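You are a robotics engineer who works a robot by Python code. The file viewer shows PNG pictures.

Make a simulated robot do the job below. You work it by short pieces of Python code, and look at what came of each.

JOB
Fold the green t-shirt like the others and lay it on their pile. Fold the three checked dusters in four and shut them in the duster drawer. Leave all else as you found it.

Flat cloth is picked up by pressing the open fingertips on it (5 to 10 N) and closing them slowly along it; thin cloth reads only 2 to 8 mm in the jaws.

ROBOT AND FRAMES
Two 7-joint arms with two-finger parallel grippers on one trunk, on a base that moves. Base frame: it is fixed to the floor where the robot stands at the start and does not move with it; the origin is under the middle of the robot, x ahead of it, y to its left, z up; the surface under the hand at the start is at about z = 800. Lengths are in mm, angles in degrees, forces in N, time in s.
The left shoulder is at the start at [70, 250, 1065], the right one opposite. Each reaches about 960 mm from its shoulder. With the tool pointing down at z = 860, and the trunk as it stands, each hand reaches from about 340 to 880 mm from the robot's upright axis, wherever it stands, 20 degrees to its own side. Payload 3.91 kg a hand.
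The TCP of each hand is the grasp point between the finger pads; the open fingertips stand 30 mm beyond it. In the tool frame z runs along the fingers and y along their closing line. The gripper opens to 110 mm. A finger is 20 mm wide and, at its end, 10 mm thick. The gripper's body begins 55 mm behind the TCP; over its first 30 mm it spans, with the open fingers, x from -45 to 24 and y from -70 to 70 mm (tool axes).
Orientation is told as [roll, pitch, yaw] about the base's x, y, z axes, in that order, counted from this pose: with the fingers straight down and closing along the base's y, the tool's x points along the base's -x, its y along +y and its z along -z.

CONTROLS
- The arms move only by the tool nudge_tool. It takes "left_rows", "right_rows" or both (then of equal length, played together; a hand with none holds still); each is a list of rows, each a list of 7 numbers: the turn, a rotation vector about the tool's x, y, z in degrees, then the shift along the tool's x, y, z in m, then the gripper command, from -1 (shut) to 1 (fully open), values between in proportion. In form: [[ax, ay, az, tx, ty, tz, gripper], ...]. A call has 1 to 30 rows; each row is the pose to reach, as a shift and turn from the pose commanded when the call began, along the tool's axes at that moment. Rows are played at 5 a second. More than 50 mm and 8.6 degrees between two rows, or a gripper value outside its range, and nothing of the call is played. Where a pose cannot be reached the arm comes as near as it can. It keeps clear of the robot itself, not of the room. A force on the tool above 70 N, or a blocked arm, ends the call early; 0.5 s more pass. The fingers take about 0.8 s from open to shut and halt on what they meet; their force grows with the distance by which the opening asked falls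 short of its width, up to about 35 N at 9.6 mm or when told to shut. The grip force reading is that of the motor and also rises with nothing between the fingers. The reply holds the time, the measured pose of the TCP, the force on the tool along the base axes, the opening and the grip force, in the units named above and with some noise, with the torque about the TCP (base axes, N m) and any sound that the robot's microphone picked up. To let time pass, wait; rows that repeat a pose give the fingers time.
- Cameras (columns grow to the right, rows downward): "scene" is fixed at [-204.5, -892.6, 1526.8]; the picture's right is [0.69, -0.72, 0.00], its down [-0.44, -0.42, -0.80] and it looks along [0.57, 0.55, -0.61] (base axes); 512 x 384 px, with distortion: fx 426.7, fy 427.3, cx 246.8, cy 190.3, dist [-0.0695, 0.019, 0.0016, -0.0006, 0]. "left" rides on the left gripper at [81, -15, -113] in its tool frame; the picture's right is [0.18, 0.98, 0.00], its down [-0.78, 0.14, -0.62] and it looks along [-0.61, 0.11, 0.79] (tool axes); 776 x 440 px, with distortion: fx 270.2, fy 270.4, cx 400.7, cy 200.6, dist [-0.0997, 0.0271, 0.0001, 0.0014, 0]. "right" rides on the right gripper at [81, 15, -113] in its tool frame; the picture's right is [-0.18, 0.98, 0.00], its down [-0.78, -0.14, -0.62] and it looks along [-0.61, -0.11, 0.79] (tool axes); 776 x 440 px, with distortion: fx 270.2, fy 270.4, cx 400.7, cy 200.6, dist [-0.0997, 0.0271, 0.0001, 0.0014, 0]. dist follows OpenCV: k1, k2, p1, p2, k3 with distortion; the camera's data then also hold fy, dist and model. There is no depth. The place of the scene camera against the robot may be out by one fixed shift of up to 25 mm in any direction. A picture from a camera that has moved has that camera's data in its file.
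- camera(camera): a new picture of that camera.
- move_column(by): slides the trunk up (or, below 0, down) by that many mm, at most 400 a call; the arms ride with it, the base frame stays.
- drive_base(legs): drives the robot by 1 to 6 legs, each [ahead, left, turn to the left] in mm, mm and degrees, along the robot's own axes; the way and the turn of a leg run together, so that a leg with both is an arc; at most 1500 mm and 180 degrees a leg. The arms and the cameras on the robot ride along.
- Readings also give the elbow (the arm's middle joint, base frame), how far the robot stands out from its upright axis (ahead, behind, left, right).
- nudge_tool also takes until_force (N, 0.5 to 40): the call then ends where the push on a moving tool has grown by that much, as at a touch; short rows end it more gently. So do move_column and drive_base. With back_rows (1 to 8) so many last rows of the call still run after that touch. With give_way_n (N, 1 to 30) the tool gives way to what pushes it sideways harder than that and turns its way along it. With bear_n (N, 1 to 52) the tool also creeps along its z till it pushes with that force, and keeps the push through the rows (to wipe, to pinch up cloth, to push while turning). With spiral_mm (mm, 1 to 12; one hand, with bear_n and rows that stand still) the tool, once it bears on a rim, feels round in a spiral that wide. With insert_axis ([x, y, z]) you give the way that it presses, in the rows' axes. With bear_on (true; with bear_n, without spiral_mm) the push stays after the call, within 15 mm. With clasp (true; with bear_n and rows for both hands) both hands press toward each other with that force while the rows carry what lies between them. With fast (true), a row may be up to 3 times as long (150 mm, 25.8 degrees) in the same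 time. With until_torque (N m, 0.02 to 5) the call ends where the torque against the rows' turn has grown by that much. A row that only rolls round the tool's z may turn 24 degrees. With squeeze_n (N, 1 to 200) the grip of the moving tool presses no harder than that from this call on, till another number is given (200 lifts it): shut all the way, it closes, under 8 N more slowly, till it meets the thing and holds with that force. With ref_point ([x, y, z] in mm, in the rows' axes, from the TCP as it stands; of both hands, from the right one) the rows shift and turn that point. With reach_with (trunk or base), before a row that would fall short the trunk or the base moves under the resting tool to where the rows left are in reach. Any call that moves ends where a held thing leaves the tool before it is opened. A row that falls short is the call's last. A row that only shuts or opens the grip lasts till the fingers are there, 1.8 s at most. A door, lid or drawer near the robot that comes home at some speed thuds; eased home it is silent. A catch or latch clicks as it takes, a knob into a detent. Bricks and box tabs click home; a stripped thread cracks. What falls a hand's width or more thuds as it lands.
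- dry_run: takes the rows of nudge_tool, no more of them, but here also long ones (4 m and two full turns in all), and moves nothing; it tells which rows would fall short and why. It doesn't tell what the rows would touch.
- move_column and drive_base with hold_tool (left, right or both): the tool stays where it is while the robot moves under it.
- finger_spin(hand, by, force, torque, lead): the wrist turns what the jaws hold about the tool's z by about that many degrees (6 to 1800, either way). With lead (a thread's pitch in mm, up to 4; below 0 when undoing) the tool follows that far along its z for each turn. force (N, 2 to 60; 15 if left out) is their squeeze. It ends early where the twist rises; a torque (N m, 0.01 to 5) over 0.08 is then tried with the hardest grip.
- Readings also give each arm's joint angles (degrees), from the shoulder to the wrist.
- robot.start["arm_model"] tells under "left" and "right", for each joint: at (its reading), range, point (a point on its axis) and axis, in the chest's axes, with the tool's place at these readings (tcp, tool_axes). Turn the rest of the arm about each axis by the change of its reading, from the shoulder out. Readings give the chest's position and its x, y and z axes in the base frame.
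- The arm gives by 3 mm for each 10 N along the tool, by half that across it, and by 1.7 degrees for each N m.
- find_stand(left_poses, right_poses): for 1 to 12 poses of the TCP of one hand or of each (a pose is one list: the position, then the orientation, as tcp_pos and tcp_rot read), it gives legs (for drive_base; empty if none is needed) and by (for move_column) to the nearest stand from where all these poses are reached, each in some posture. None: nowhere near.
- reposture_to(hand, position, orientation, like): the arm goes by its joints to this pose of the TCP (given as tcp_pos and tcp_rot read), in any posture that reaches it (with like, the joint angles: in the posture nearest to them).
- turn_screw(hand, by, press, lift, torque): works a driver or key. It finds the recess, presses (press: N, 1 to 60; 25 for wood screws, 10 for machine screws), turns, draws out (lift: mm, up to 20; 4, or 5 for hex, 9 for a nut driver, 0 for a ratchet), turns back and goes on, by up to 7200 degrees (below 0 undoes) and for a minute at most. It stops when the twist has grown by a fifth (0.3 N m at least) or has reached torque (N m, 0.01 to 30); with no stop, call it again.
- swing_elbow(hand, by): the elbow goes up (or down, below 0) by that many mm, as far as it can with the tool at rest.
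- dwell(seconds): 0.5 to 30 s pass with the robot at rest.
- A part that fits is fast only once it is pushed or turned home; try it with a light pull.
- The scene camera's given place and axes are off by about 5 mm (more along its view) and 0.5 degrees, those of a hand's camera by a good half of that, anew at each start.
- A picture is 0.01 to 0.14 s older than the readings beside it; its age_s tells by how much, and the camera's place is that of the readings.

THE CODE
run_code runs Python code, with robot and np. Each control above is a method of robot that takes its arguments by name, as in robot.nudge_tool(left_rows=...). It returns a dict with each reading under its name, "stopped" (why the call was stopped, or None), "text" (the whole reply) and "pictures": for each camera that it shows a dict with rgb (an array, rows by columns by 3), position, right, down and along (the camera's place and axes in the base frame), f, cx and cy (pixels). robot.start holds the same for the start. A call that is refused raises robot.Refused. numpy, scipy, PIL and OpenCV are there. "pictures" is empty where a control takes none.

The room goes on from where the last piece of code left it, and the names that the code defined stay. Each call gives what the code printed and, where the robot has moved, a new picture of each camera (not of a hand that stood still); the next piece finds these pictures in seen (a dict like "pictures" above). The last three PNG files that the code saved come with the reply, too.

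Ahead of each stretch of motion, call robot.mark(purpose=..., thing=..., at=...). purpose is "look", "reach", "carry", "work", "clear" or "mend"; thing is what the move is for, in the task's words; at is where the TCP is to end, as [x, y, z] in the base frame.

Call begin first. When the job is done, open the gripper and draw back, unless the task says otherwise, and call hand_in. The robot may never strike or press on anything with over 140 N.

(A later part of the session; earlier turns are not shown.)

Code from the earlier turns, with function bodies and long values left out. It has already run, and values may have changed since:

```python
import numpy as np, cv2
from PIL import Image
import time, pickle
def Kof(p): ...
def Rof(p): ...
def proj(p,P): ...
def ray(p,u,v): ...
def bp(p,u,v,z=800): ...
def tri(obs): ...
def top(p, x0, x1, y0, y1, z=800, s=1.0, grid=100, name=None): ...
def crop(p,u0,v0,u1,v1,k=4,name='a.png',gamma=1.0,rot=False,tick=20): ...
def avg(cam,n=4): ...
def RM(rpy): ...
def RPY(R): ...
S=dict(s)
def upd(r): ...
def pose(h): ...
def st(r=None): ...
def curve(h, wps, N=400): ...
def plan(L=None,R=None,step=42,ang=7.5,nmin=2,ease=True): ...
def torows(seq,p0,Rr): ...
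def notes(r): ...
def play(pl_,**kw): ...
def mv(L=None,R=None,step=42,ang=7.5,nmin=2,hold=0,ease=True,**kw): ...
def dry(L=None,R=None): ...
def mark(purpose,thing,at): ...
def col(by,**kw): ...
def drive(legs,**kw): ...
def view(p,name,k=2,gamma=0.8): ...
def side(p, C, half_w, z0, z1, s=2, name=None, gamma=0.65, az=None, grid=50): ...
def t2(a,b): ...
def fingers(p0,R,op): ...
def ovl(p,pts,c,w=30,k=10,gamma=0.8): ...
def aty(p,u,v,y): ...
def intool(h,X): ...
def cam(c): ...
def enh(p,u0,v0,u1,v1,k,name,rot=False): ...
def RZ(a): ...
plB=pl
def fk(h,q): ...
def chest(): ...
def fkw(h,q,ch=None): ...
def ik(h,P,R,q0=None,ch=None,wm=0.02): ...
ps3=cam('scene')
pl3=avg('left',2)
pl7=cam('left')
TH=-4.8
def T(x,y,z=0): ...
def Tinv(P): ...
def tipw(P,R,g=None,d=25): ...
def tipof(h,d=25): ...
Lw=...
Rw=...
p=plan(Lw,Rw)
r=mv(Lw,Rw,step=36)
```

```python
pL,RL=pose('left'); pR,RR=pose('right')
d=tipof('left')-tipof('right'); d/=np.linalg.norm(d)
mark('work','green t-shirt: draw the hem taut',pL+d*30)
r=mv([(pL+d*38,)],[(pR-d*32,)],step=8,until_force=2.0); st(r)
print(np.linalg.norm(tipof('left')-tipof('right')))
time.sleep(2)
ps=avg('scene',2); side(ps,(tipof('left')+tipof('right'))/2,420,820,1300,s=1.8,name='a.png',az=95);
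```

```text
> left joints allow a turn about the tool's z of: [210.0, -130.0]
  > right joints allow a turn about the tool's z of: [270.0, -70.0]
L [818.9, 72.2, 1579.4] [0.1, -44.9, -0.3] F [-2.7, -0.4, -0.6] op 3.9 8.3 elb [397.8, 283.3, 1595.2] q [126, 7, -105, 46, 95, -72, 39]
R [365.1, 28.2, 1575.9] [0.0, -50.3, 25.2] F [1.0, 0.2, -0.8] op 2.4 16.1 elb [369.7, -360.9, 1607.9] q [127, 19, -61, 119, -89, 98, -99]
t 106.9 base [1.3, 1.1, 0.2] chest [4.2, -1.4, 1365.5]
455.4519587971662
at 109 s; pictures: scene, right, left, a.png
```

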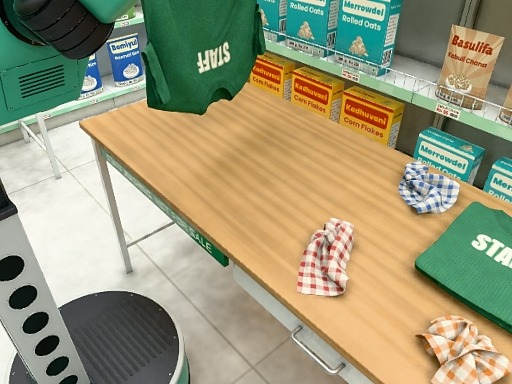

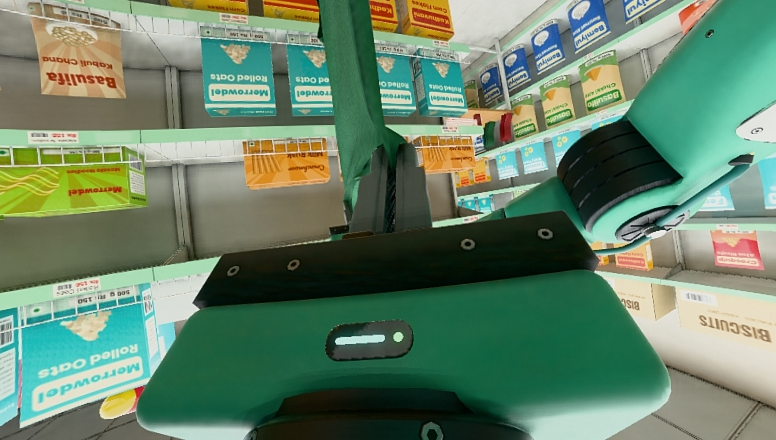

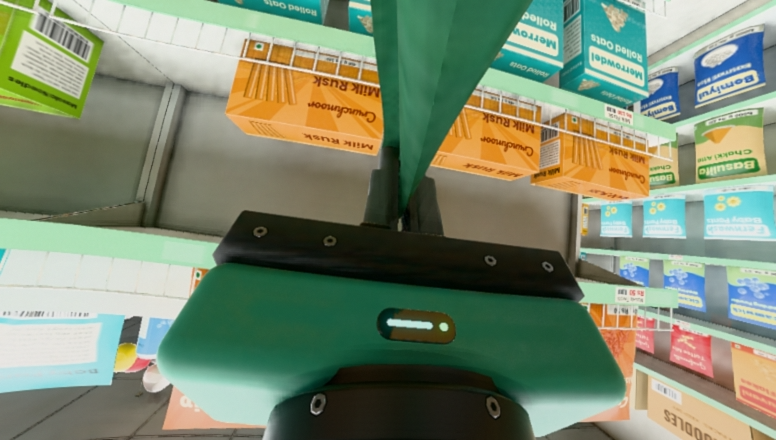

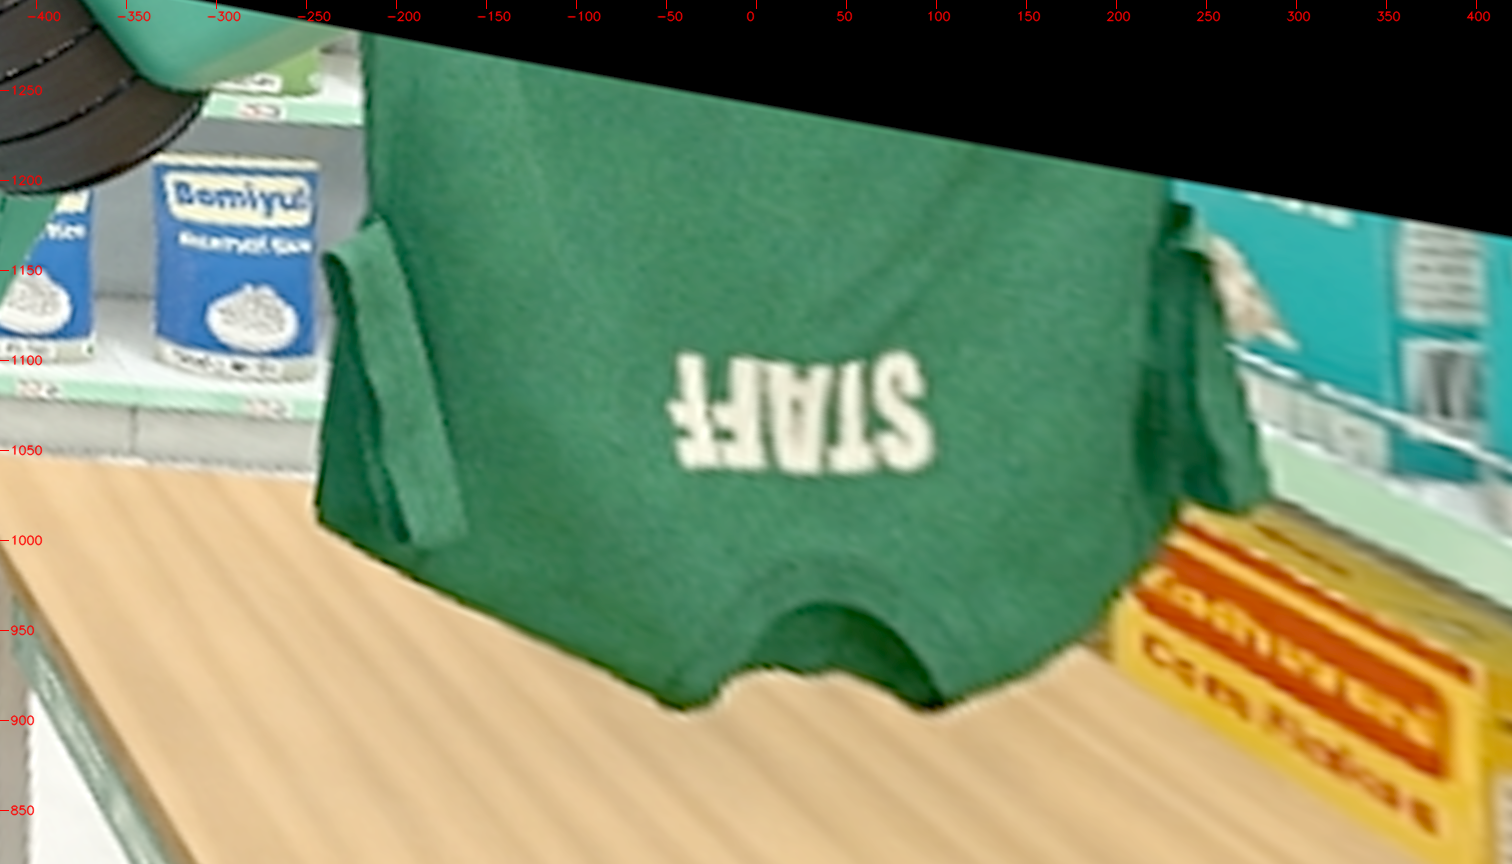

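```python
mark('carry','green t-shirt',T(850,555,1579))
r=drive([[33,478,-5.0]]); st(r)
b=S['robot x, y, heading']; print(Tinv([b[0],b[1],0]),Tinv(tipof('left')),Tinv(tipof('right')))
```

```text
L [876.4, 468.3, 1579.5] [0.2, -44.9, -5.6] F [-2.3, -0.3, -0.6] op 3.9 8.8 elb [477.0, 714.6, 1595.8] q [126, 7, -105, 46, 95, -72, 39]
R [420.6, 467.8, 1577.1] [0.0, -49.8, 20.1] F [1.8, -1.1, -0.4] op 2.4 15.8 elb [390.2, 81.2, 1604.7] q [127, 19, -61, 118, -89, 98, -100]
t 112.1 base [54.5, 474.8, -5.1] chest [60.6, 469.9, 1365.2]
[ 14.57862081 477.69525203   0.        ] [ 851.78618787  539.83373951 1561.79161194] [ 397.30031689  509.39389752 1560.96355781]
at 112 s; pictures: scene, right, left
```

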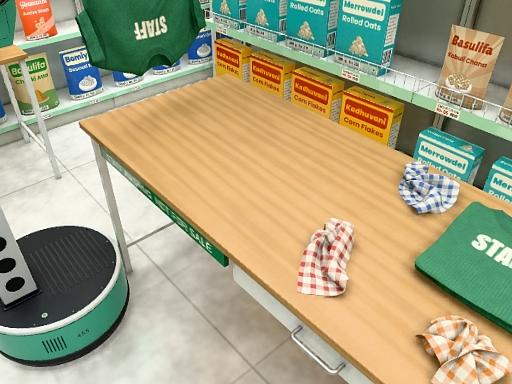

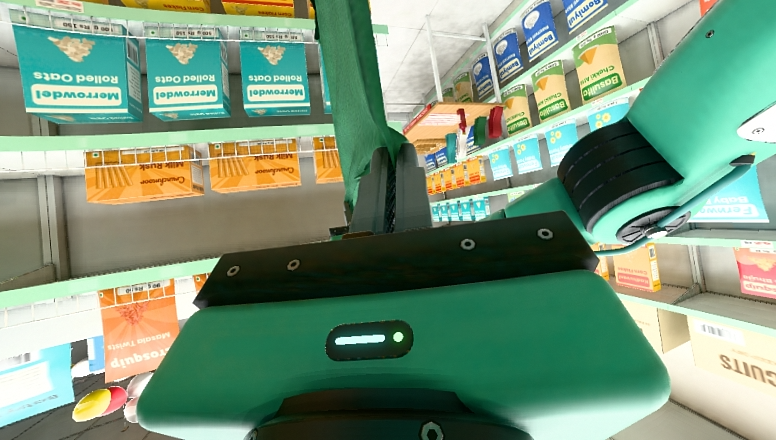

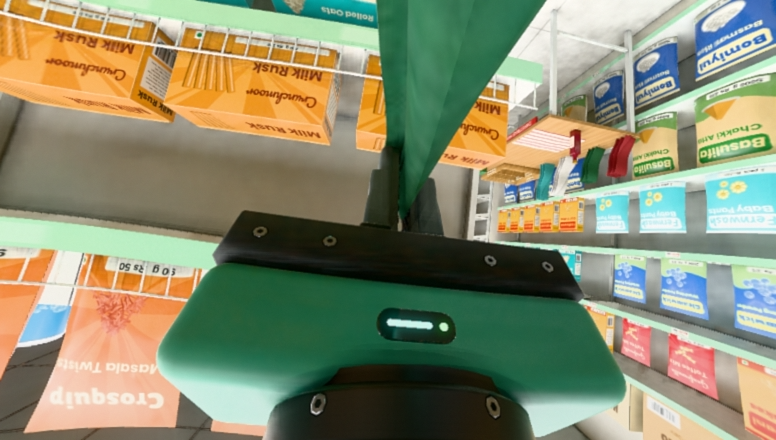

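```python
def TY(r): return [r[0],r[1],r[2]+TH]
Lw=[tipw(T(868,590,1510),TY([0,-45,0])),tipw(T(872,598,1290),TY([0,-38,0]))]
Rw=[tipw(T(417,585,1510),TY([0,-45,22])),tipw(T(420,598,1290),TY([0,-25,15]))]
for a,b in zip(Lw,Rw): print(*ik('left',a[0],a[1]),'|',*ik('right',b[0],b[1]))
dry(Lw,Rw)
```

```text
[ 121.   14. -103.   53.   89.  -69.   41.] 0.0 0.0 [ 493.  762. 1564.] | [132.  10. -75. 112. -89.  89. -94.] 0.0 0.0 [ 390.  140. 1635.]
[ 107.   19. -107.   65.   81.  -60.   52.] 0.0 0.0 [ 525.  796. 1474.] | [114.   2. -89. 116. -92.  85. -81.] 0.0 0.0 [ 468.  188. 1530.]
every row is in reach
at 117 s; pictures: scene
```

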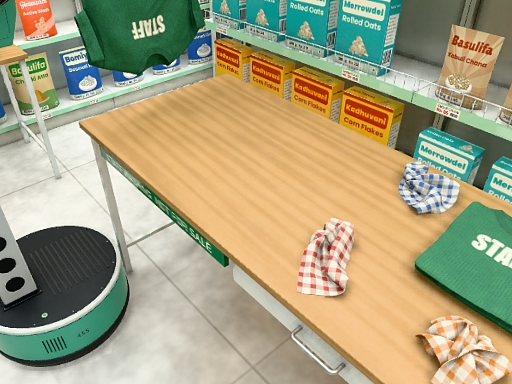

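```python
mark('carry','green t-shirt',T(857,598,1060))
r=mv(Lw,Rw,step=30)
r=col(-250); st(r)
print(Tinv(tipof('left')),Tinv(tipof('right')))
ps=cam('scene'); crop(ps,40,0,280,220,5,'a.png',0.8);
```

```text
> left joints allow a turn about the tool's z of: [220.0, -120.0]
  > right joints allow a turn about the tool's z of: [250.0, -90.0]
  off left 5.4
L [903.4, 529.9, 1058.8] [-0.5, -38.2, -4.3] F [-1.2, -0.5, -1.1] op 3.9 8.8 elb [517.3, 794.5, 1247.4] q [111, 19, -114, 67, 86, -56, 53]
R [458.1, 560.4, 1062.5] [-0.3, -25.4, 10.3] F [1.1, -0.6, -0.7] op 2.5 15.4 elb [477.5, 191.7, 1248.4] q [109, 2, -84, 116, -95, 92, -80]
t 123.8 base [54.4, 474.8, -5.1] chest [58.1, 474.6, 1115.0]
[ 871.35169623  603.55288364 1039.15432575] [ 419.9874016   599.43448897 1039.91692725]
at 124 s; pictures: scene, right, left, a.png
```

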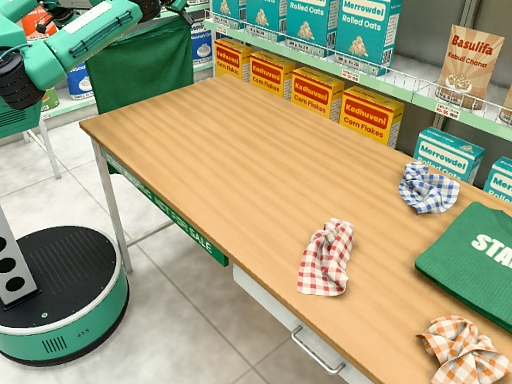

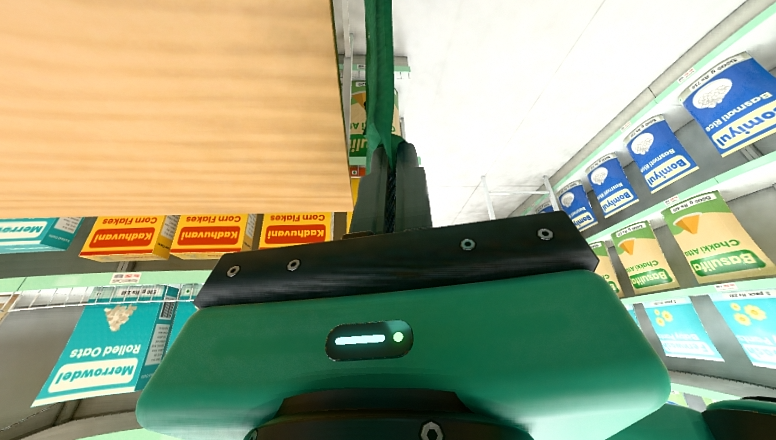

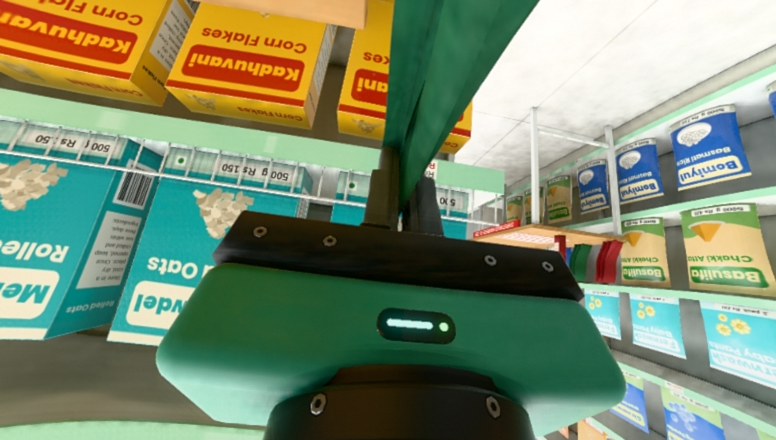

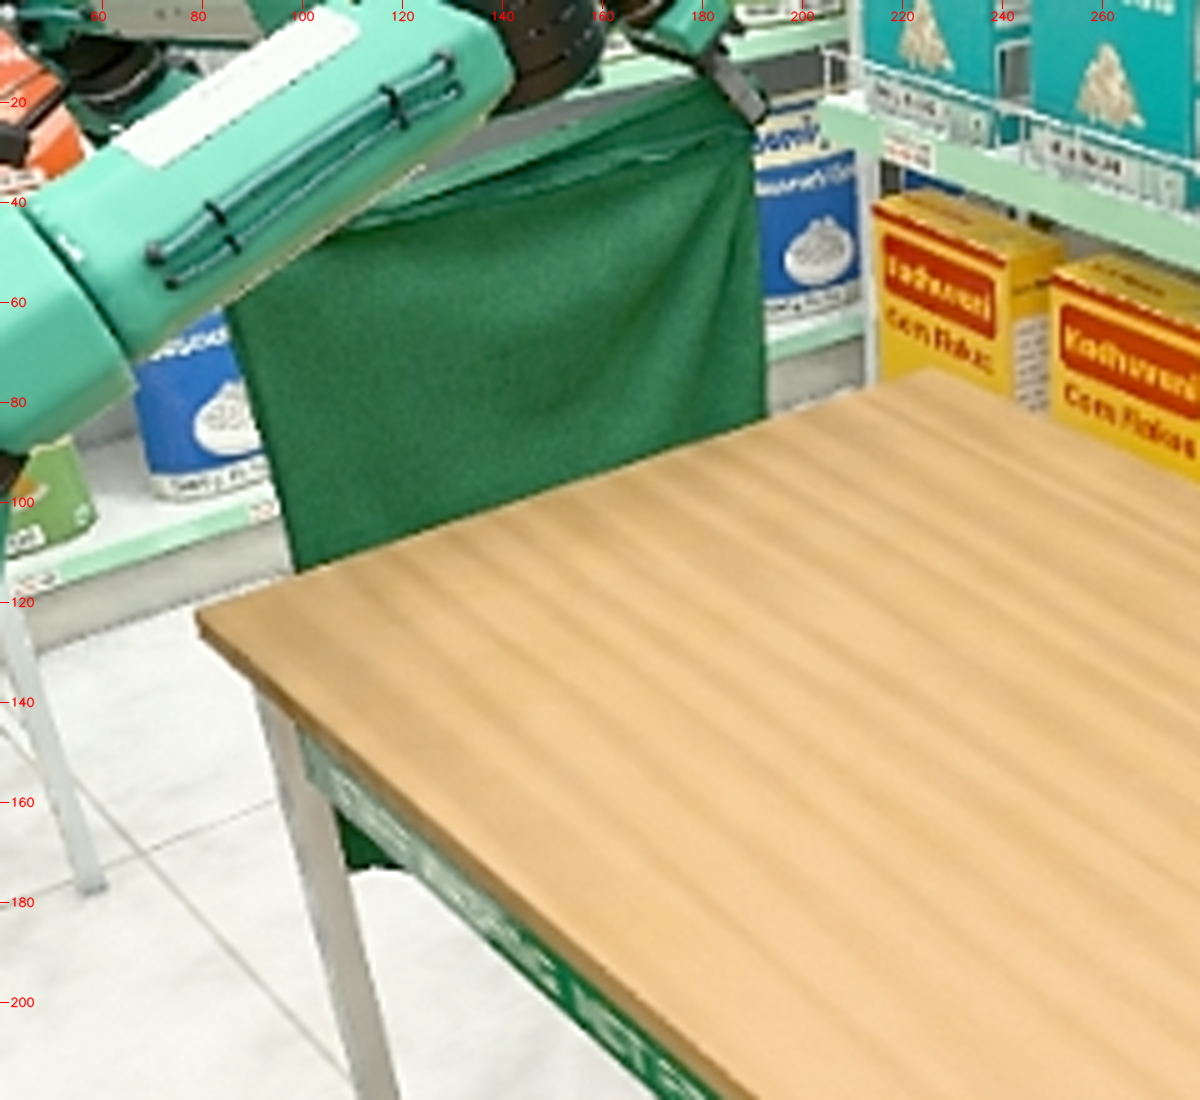

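```python
Lw=[tipw(T(871,520,960),TY([0,-36,0])),tipw(T(871,440,885),TY([0,-35,0]))]
Rw=[tipw(T(421,520,960),TY([0,-18,10])),tipw(T(421,440,885),TY([0,-10,5]))]
for a,b in zip(Lw,Rw): print(*ik('left',a[0],a[1]),'|',*ik('right',b[0],b[1]))
dry(Lw,Rw)
mark('work','green t-shirt: draw it flat onto the table',T(857,-180,905))
r=mv(Lw,Rw,step=30); st(r)
```

```text
[ 101.    9. -109.   58.   78.  -59.   57.] 0.0 0.0 [ 540.  729. 1183.] | [106.  13. -95. 125. -95.  84. -78.] 0.0 0.0 [ 473.  119. 1224.]
[  93.   -2. -109.   46.   75.  -57.   58.] 0.0 0.0 [ 540.  648. 1128.] | [  97.   25. -100.  129.  -99.   82.  -80.] 0.0 0.0 [ 456.   40. 1159.]
every row is in reach
  > left joints allow a turn about the tool's z of: [230.0, -110.0]
  > right joints allow a turn about the tool's z of: [260.0, -90.0]
L [889.9, 364.6, 903.3] [0.7, -34.9, -5.2] F [-2.3, 1.5, -0.2] op 3.9 9.3 elb [538.9, 642.2, 1149.3] q [96, -3, -116, 48, 82, -54, 60]
R [452.4, 402.8, 908.1] [0.4, -10.0, 0.2] F [2.6, -0.5, 0.0] op 2.4 15.9 elb [456.7, 37.9, 1137.4] q [94, 25, -97, 130, -101, 85, -79]
t 127.0 base [54.4, 474.8, -5.1] chest [58.3, 473.1, 1112.8]
at 127 s; pictures: scene, right, left
```

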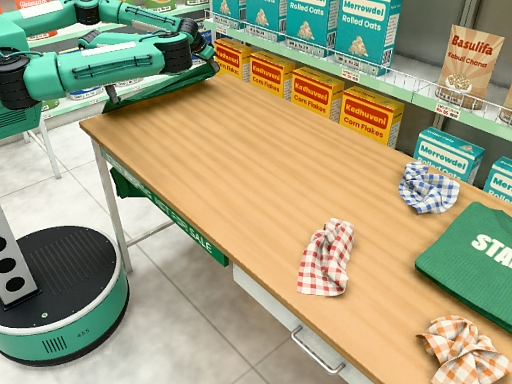

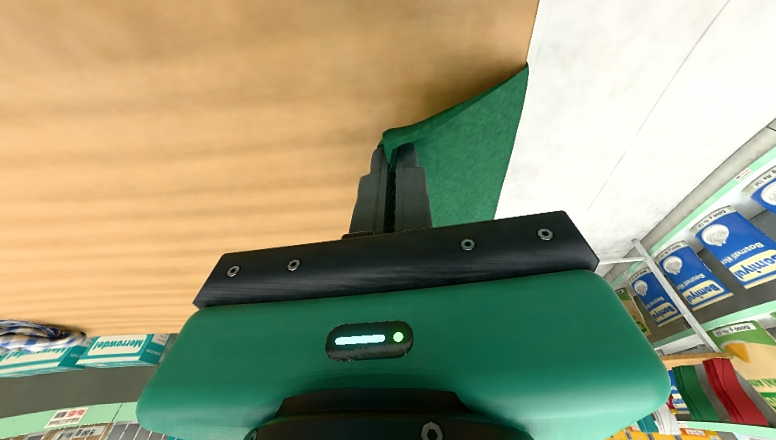

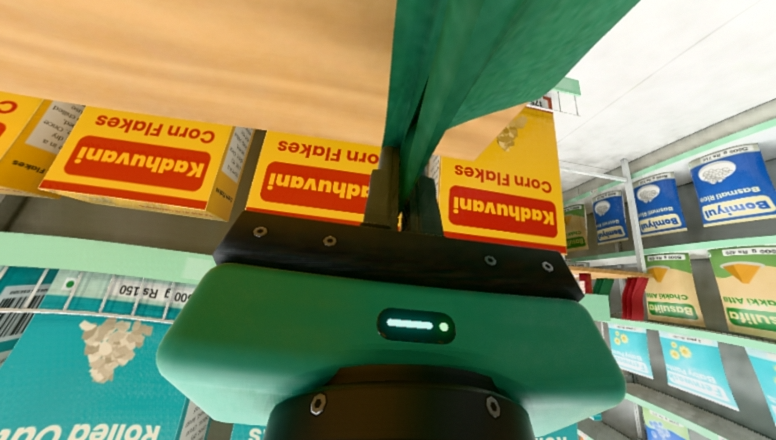

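```python
r=drive([[0,-620,0]]); st(r)
b=S['robot x, y, heading']; print(Tinv([b[0],b[1],0]),Tinv(tipof('left')),Tinv(tipof('right')))
def topT(p,x0,x1,y0,y1,z=800,s=1.0,grid=100,name=None,gamma=0.8,pts=None):
    xs=np.arange(x1,x0,-1/s); ys=np.arange(y1,y0,-1/s)
    X,Y=np.meshgrid(xs,ys,indexing='ij'); W=np.moveaxis(T(X,Y,np.full_like(X,z)),0,-1)
    uv=proj(p,W).astype(np.float32)
    Q=(W-p['position'])@Rof(p).T; bad=(Q[...,2]<=0)|(np.hypot(Q[...,0],Q[...,1])>2.2*Q[...,2]); uv[bad]=-100
    im=cv2.remap(p['rgb'],uv[...,0],uv[...,1],cv2.INTER_CUBIC); im=((im/255.)**gamma*255).astype(np.uint8)
    if grid:
        ov=im.copy(); gx=np.arange(np.ceil(x0/grid)*grid,x1,grid); gy=np.arange(np.ceil(y0/grid)*grid,y1,grid)
        for x in gx: r_=int((x1-x)*s); cv2.line(ov,(0,r_),(im.shape[1],r_),(255,255,255),1)
        for y in gy: c=int((y1-y)*s); cv2.line(ov,(c,0),(c,im.shape[0]),(255,255,255),1)
        im=cv2.addWeighted(ov,0.3,im,0.7,0)
        for x in gx: cv2.putText(im,str(int(x)),(2,int((x1-x)*s)-2),0,0.45,(0,0,255),1,cv2.LINE_AA)
        for y in gy: cv2.putText(im,str(int(y)),(int((y1-y)*s)+2,12),0,0.45,(0,0,255),1,cv2.LINE_AA)
    for q in (pts or []): cv2.circle(im,(int((y1-q[1])*s),int((x1-q[0])*s)),5,(255,0,255),1,cv2.LINE_AA)
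    if name: Image.fromarray(im).save(name)
    return im
```

```text
L [834.5, -252.5, 904.4] [0.7, -34.9, -5.1] F [-2.2, 0.1, -0.2] op 3.9 9.1 elb [481.8, 30.8, 1150.3] q [96, -3, -116, 48, 82, -54, 60]
R [395.9, -214.9, 909.5] [0.4, -10.0, 0.3] F [2.2, -0.6, 0.1] op 2.5 16.3 elb [406.0, -579.0, 1138.6] q [94, 24, -97, 130, -101, 86, -79]
t 134.9 base [2.9, -143.5, -5.2] chest [4.8, -146.9, 1112.9]
[  14.89759981 -142.75405956    0.        ] [ 867.00592897 -181.55475365  883.89773331] [ 416.80228918 -180.45851782  884.88040615]
at 135 s; pictures: scene, right, left
```

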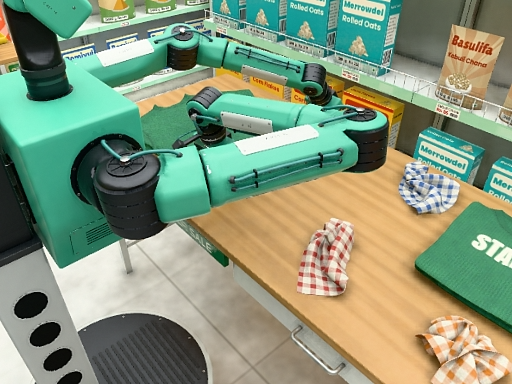

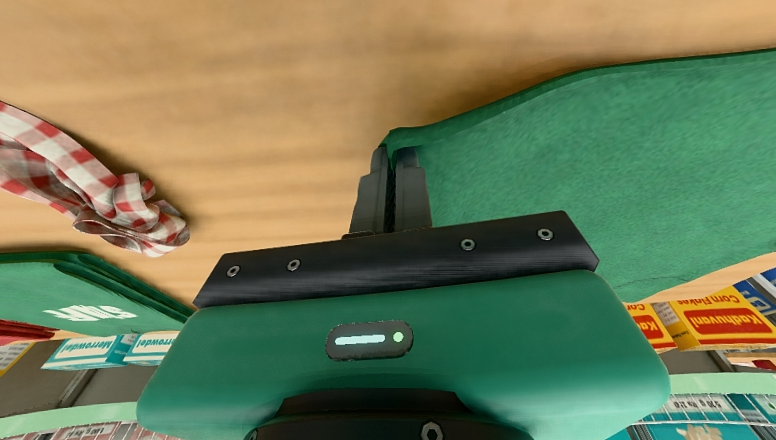

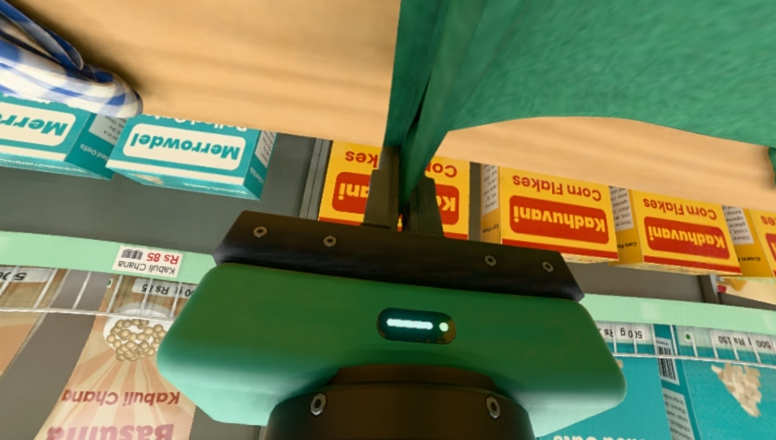

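```python
Lw=[tipw(T(870,-228,819),TY([0,-32,0]))]
Rw=[tipw(T(419,-228,814),TY([0,-8,3]))]
dry(Lw,Rw)
mark('work','green t-shirt: lay the hem down',Lw[0][0])
r=mv(Lw,Rw,step=20); st(r)
mark('clear','green t-shirt',T(800,-200,1000))
Lw=[tipw(T(870,-232,821),TY([0,-32,0]),45),tipw(T(866,-255,880),TY([0,-32,0]),60)]
Rw=[tipw(T(419,-232,816),TY([0,-8,3]),45),tipw(T(421,-255,880),TY([0,-5,0]),60)]
r=play({'left':[(Lw[0][0],Lw[0][1],45)]*3+[(Lw[0][0]*.6+Lw[1][0]*.4,Lw[1][1],55),(Lw[1][0],Lw[1][1],60)],
        'right':[(Rw[0][0],Rw[0][1],45)]*3+[(Rw[0][0]*.6+Rw[1][0]*.4,Rw[1][1],55),(Rw[1][0],Rw[1][1],60)]}); st(r)
```

```text
every row is in reach
  > left joints allow a turn about the tool's z of: [220.0, -120.0]
  > right joints allow a turn about the tool's z of: [270.0, -90.0]
L [834.9, -297.4, 841.0] [-0.1, -32.1, -4.8] F [-2.0, 0.2, 1.1] op 4.0 9.4 elb [466.7, -41.1, 1085.1] q [87, -13, -113, 30, 82, -54, 52]
R [396.0, -261.1, 837.5] [0.1, -8.0, -1.6] F [0.5, 0.9, 3.5] op 2.5 16.2 elb [374.7, -623.0, 1094.0] q [88, 32, -103, 131, -110, 82, -82]
t 137.4 base [0.9, -142.6, -5.2] chest [4.1, -144.2, 1114.1]
  > left joints allow a turn about the tool's z of: [220.0, -120.0]
  > right joints allow a turn about the tool's z of: [260.0, -80.0]
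L [828.6, -325.7, 901.8] [0.2, -31.9, -4.9] F [-0.3, 0.1, 0.5] op 59.9 0.0 elb [455.1, -65.2, 1112.5] q [90, -16, -110, 26, 84, -59, 50]
R [395.5, -289.6, 905.9] [-0.4, -5.0, -5.2] F [0.0, 0.2, -0.1] op 60.1 0.1 elb [356.4, -651.0, 1136.7] q [94, 37, -98, 133, -97, 85, -84]
t 139.4 base [0.9, -142.6, -5.2] chest [4.3, -145.0, 1115.4]
at 139 s; pictures: scene, right, left
```

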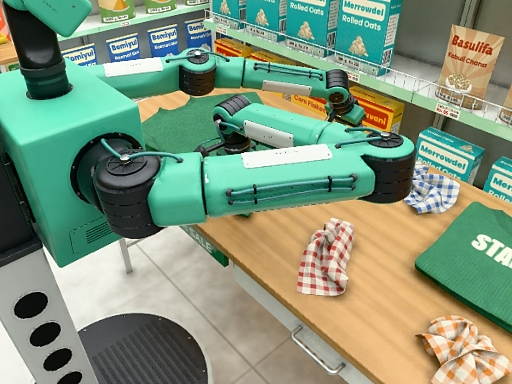

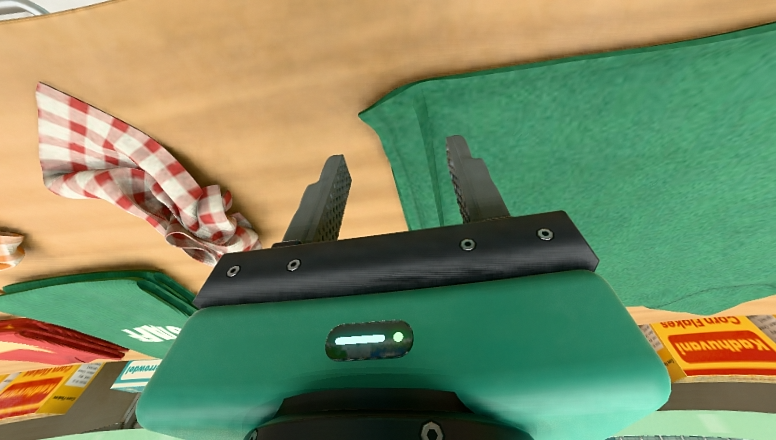

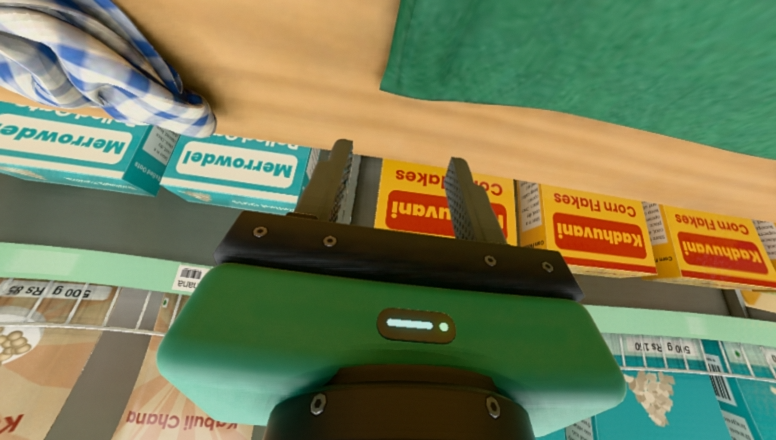

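```python
b=S['robot x, y, heading']; bT=Tinv([b[0],b[1],0]); print(bT)
Lw=[(T(700,-110,1010),TY([0,-10,0]),60),(T(bT[0]+400,bT[1]+230,1070),TY([0,12,0]),60)]
Rw=[(T(420,-290,1000),TY([0,2,0]),60),(T(bT[0]+400,bT[1]-210,1070),TY([0,12,0]),60)]
for a,b in zip(Lw,Rw): print(*ik('left',a[0],a[1]),'|',*ik('right',b[0],b[1]))
dry(Lw,Rw)
```

```text
[  12.82930403 -142.02457167    0.        ]
[ 106.   16. -103.   77.   99.  -80.   60.] 0.0 0.0 [ 474.  157. 1222.] | [107.  44. -95. 129. -75.  88. -96.] 0.0 0.0 [ 315. -685. 1201.]
[ 126.   55. -108.  124.  124.  -94.   67.] 0.0 0.0 [ 323.  395. 1255.] | [ 117.   52.  -97.  124.  -57.   96. -108.] 0.0 0.0 [ 256. -720. 1233.]
every row is in reach
at 139 s; pictures: scene
```

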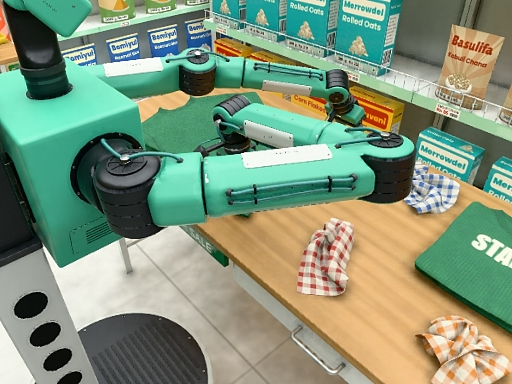

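```python
mark('reach','green t-shirt sleeve and hem',T(530,320,1070))
r=mv(Lw,Rw)
r=drive([[115,232,0.4]]); st(r)
pl=avg('left',2); pr=avg('right',2); ps=cam('scene')
topT(pl,250,1080,-400,620,z=806,s=1.3,name='a.png',gamma=0.65)
topT(pr,250,1080,-400,620,z=806,s=1.3,name='b.png',gamma=0.65);
```

```text
> left joints allow a turn about the tool's z of: [250.0, -120.0]
  > right joints allow a turn about the tool's z of: [300.0, -70.0]
L [551.4, 276.1, 1070.1] [-0.3, 12.0, -4.2] F [0.2, -0.1, -0.4] op 59.9 0.1 elb [453.9, 618.4, 1237.9] q [122, 56, -103, 125, 124, -96, 68]
R [519.0, -163.6, 1069.5] [0.3, 11.7, -4.0] F [-0.4, 0.6, 0.3] op 60.1 0.1 elb [410.8, -500.6, 1191.8] q [106, 52, -84, 124, -59, 102, -104]
t 145.6 base [135.1, 79.5, -4.4] chest [135.8, 74.7, 1113.0]
at 146 s; pictures: scene, right, left, a.png, b.png
```

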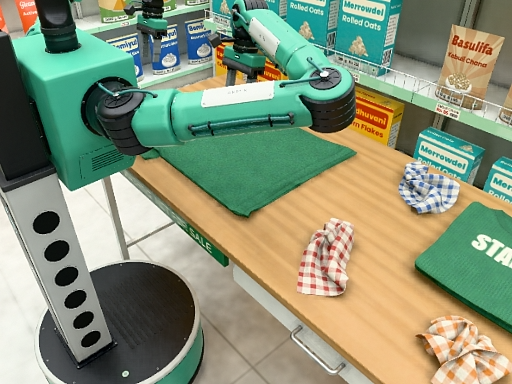

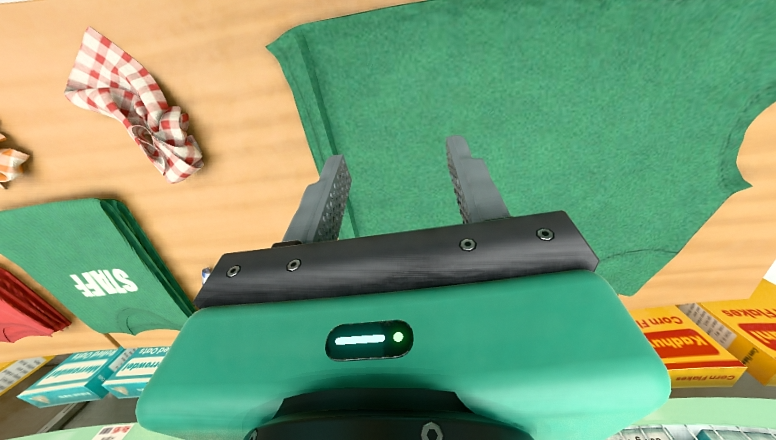

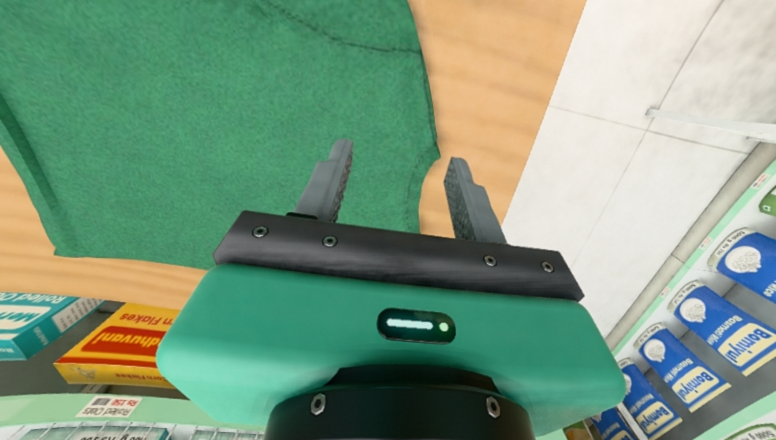

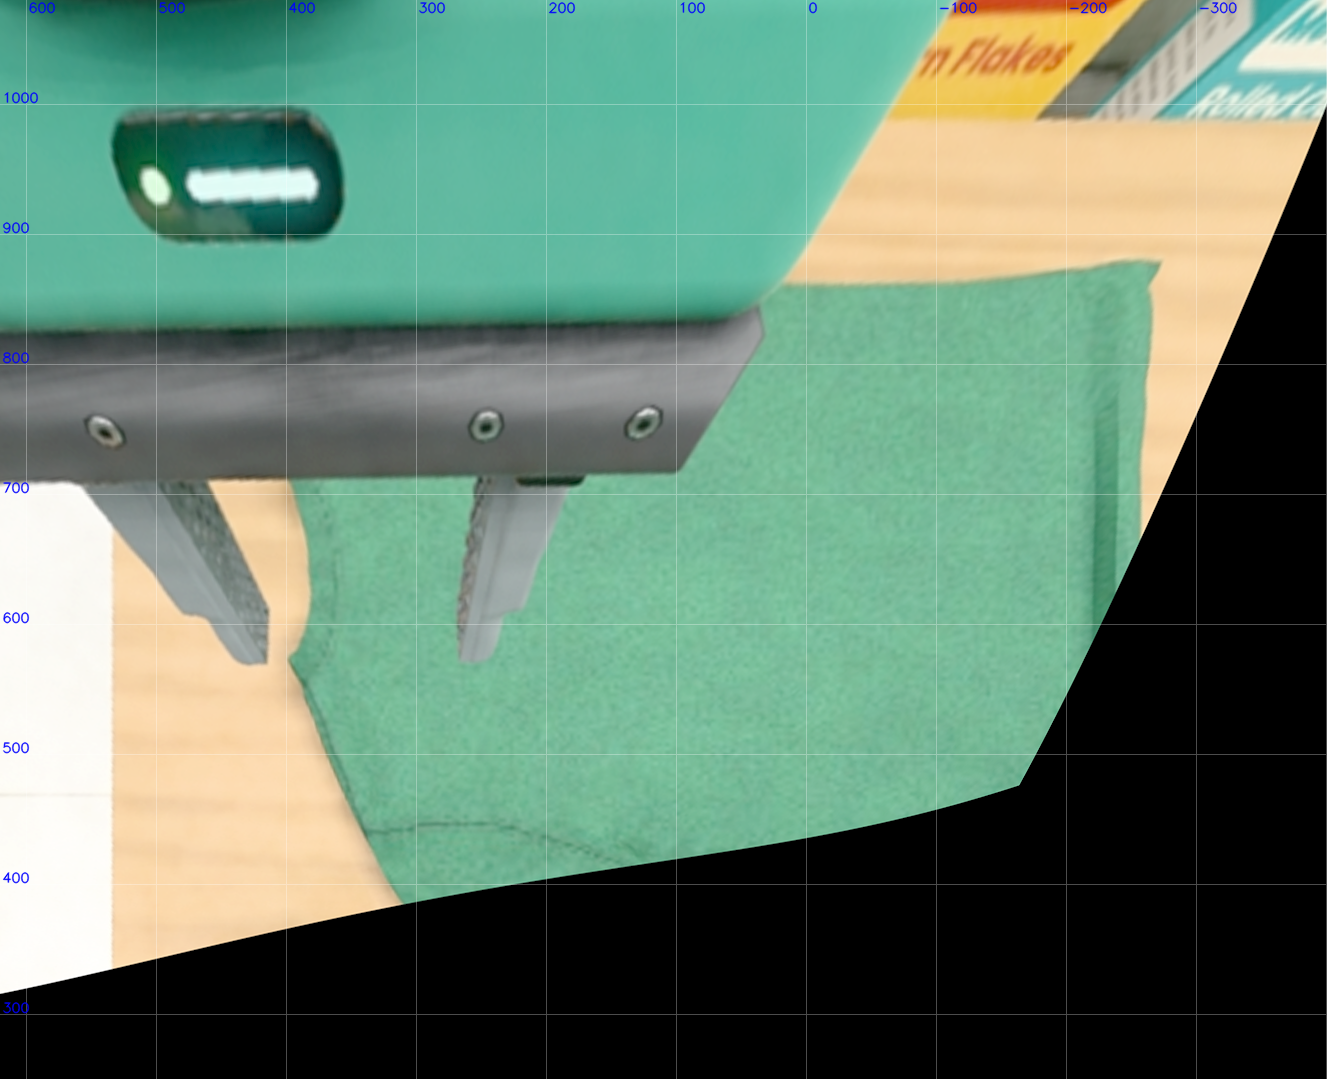

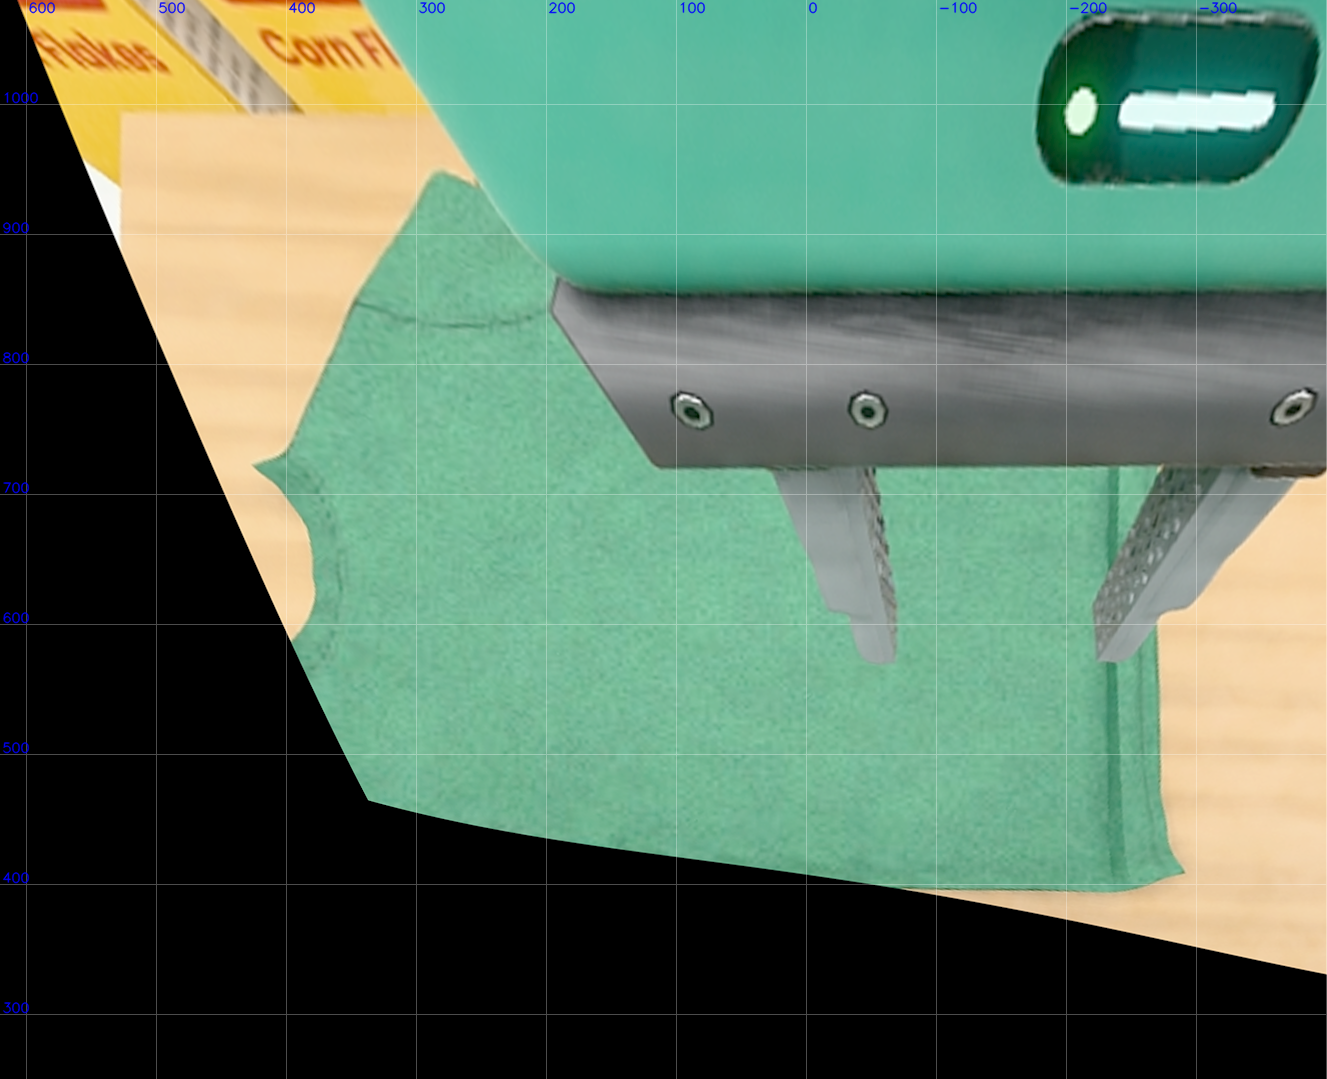

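```python
ps=avg('scene',4)
topT(ps,230,1080,-400,620,z=806,s=1.2,name='a.png',gamma=0.65)
topT(pr,500,1000,-1050,-550,z=836,s=2,grid=50,name='b.png',gamma=0.65)
topT(plB,500,1000,-1050,-550,z=836,s=2,grid=50,name='c.png',gamma=0.65);
```

```text
at 146 s; pictures: a.png, b.png, c.png
```

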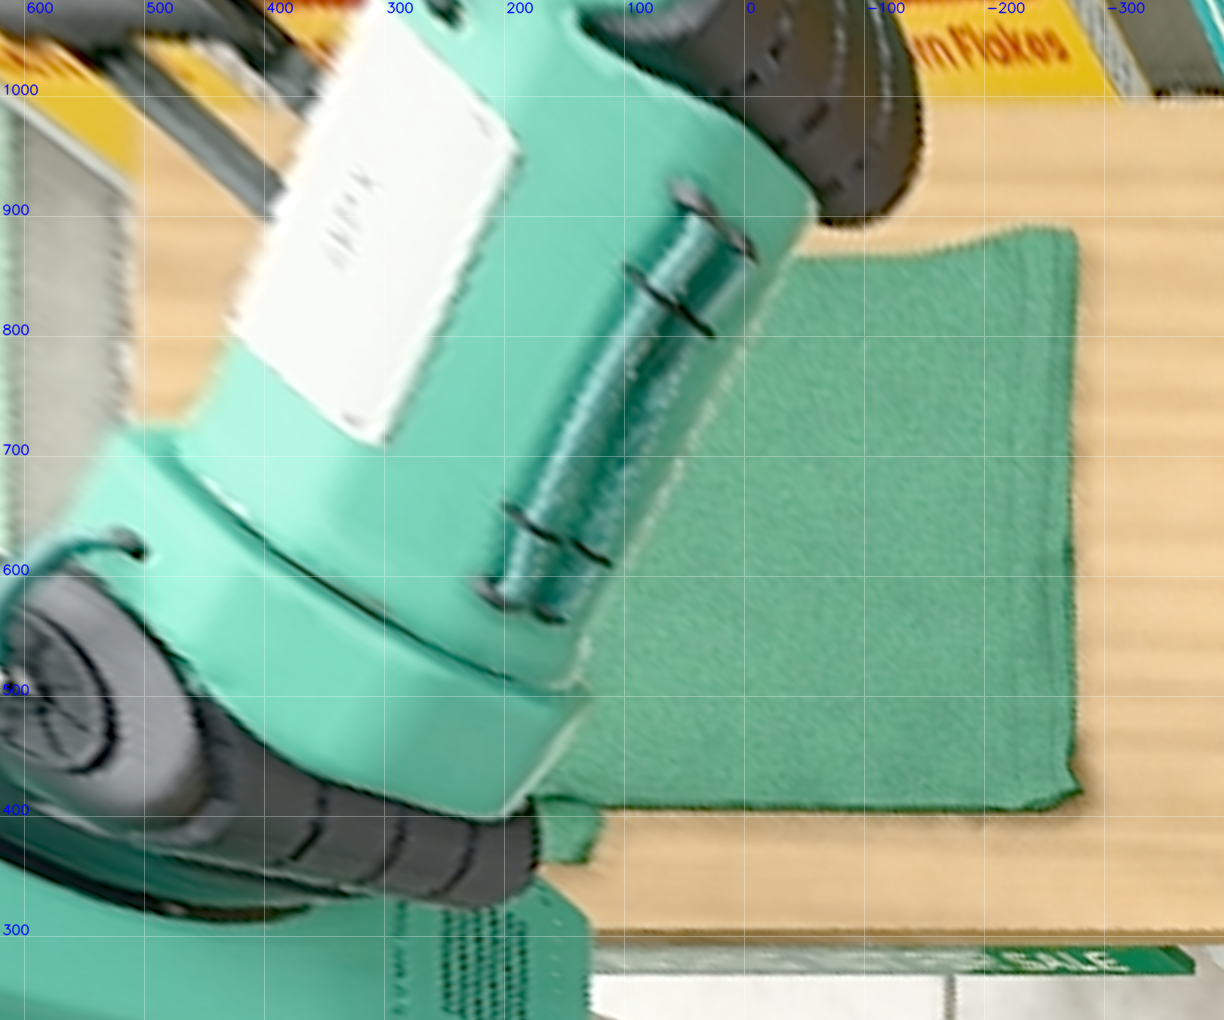

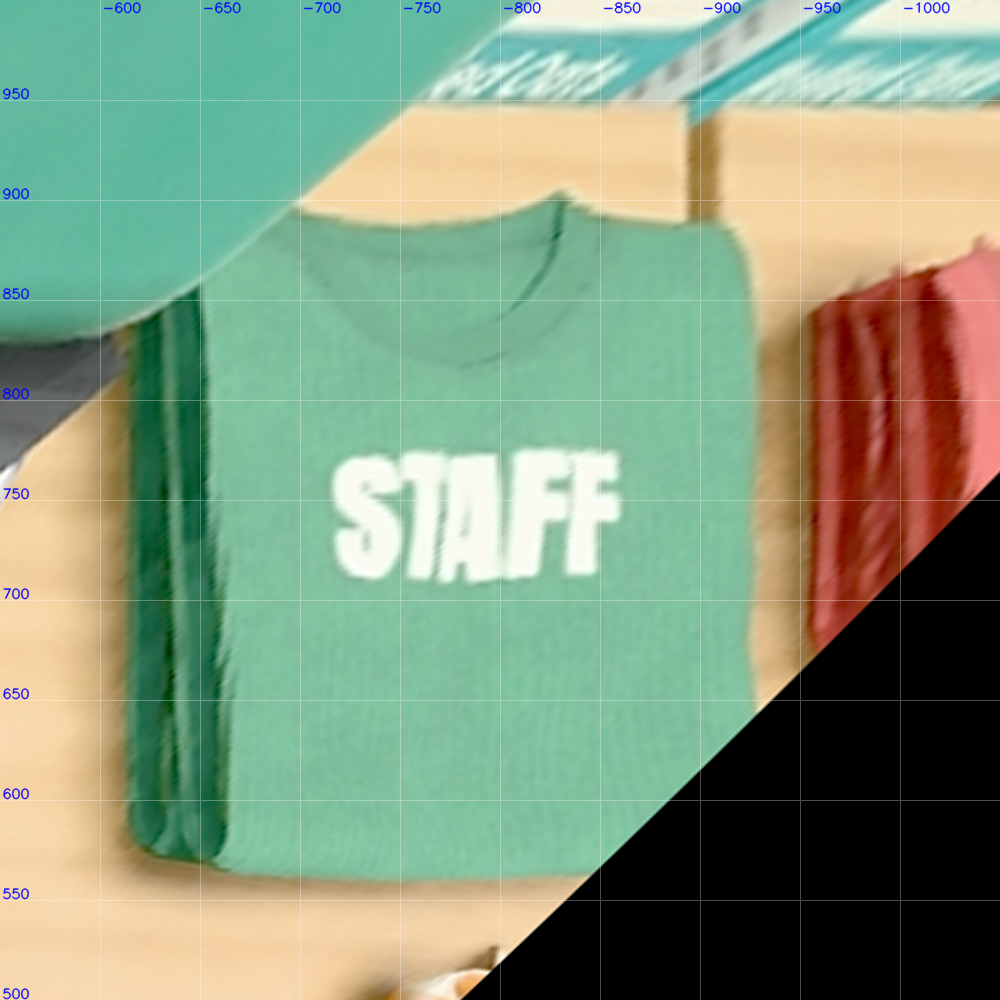

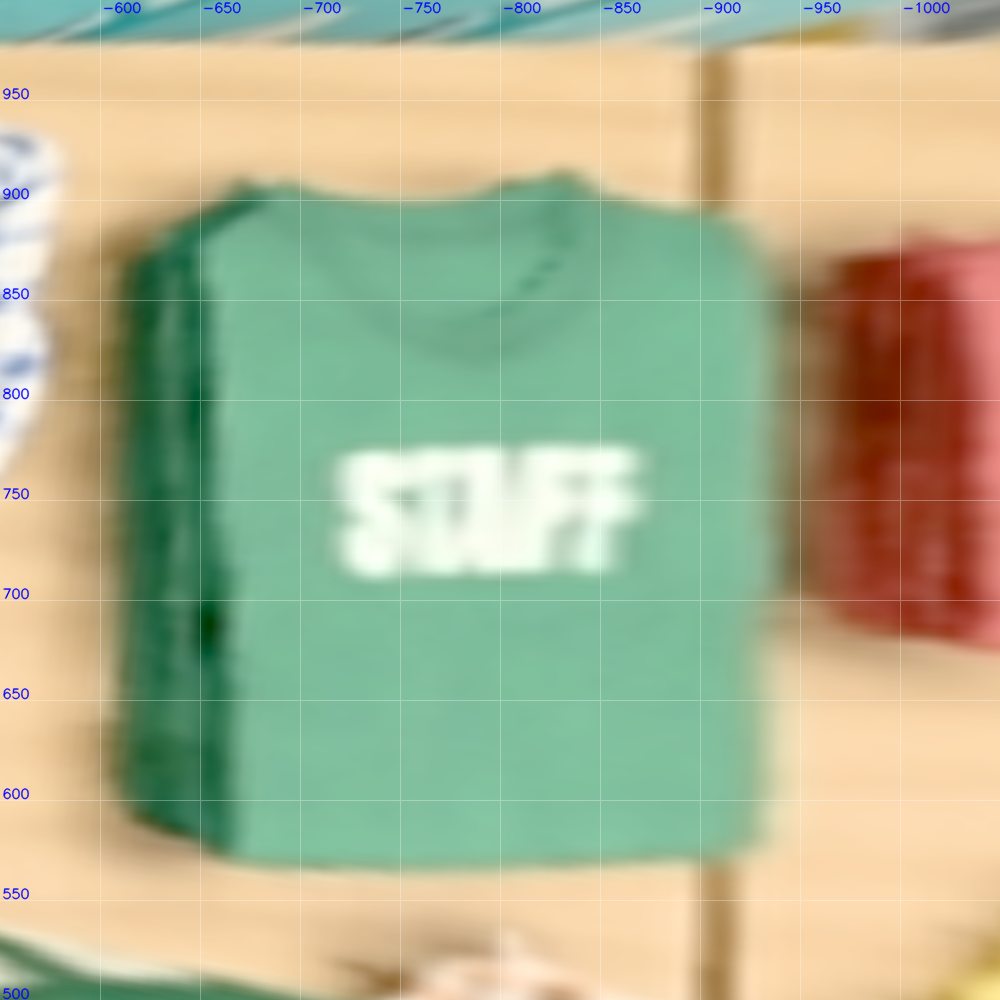

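```python
Lw=[(T(760,290,1020),TY([0,0,-50]),45),(T(905,285,925),TY([0,0,-90]),45)]
Rw=[(T(730,-190,1020),TY([0,0,-50]),45),(T(852,-232,925),TY([0,0,-90]),45)]
for a,b in zip(Lw,Rw): print(*ik('left',a[0],a[1]),'|',*ik('right',b[0],b[1]))
dry(Lw,Rw)
mark('reach','green t-shirt far sleeve and hem corner',T(910,280,836))
r=mv(Lw,Rw); st(r)
pl=avg('left',2); pr=avg('right',2); ps=avg('scene',3)
i1=topT(pl,760,1020,60,400,z=806,s=2.4,grid=50,gamma=0.6)
i2=topT(pr,760,1020,-380,-100,z=806,s=2.4,grid=50,gamma=0.6)
Image.fromarray(np.hstack([i1,i2])).save('a.png')
topT(ps,230,1080,-400,620,z=806,s=1.2,name='b.png',gamma=0.65);
```

```text
[ 110.   36. -105.   89.  106.  -87.   -0.] 0.0 0.0 [ 553.  516. 1222.] | [ 108.   49. -101.   96.  -78.   91.  -83.] 0.0 0.0 [ 425. -485. 1197.]
[  96.   19. -105.   50.  103.  -84.  -60.] 0.0 0.0 [ 611.  401. 1150.] | [  96.   39. -101.   68.  -83.   85.  -61.] 0.0 0.0 [ 486. -437. 1144.]
every row is in reach
  > left joints allow a turn about the tool's z of: [110.0, -230.0]
  > right joints allow a turn about the tool's z of: [230.0, -110.0]
  off left 5.7
L [927.0, 210.8, 920.1] [-0.2, 0.1, -95.1] F [-0.2, 0.2, -0.6] op 44.8 0.0 elb [611.6, 412.3, 1141.9] q [95, 20, -100, 53, 99, -86, -59]
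R [830.5, -300.2, 925.2] [-0.1, 0.0, -94.8] F [-0.1, 0.6, 0.5] op 44.8 0.1 elb [484.6, -441.3, 1133.4] q [94, 40, -97, 70, -86, 87, -59]
t 149.7 base [135.1, 79.4, -4.4] chest [139.6, 74.3, 1114.2]
at 150 s; pictures: scene, right, left, a.png, b.png
```

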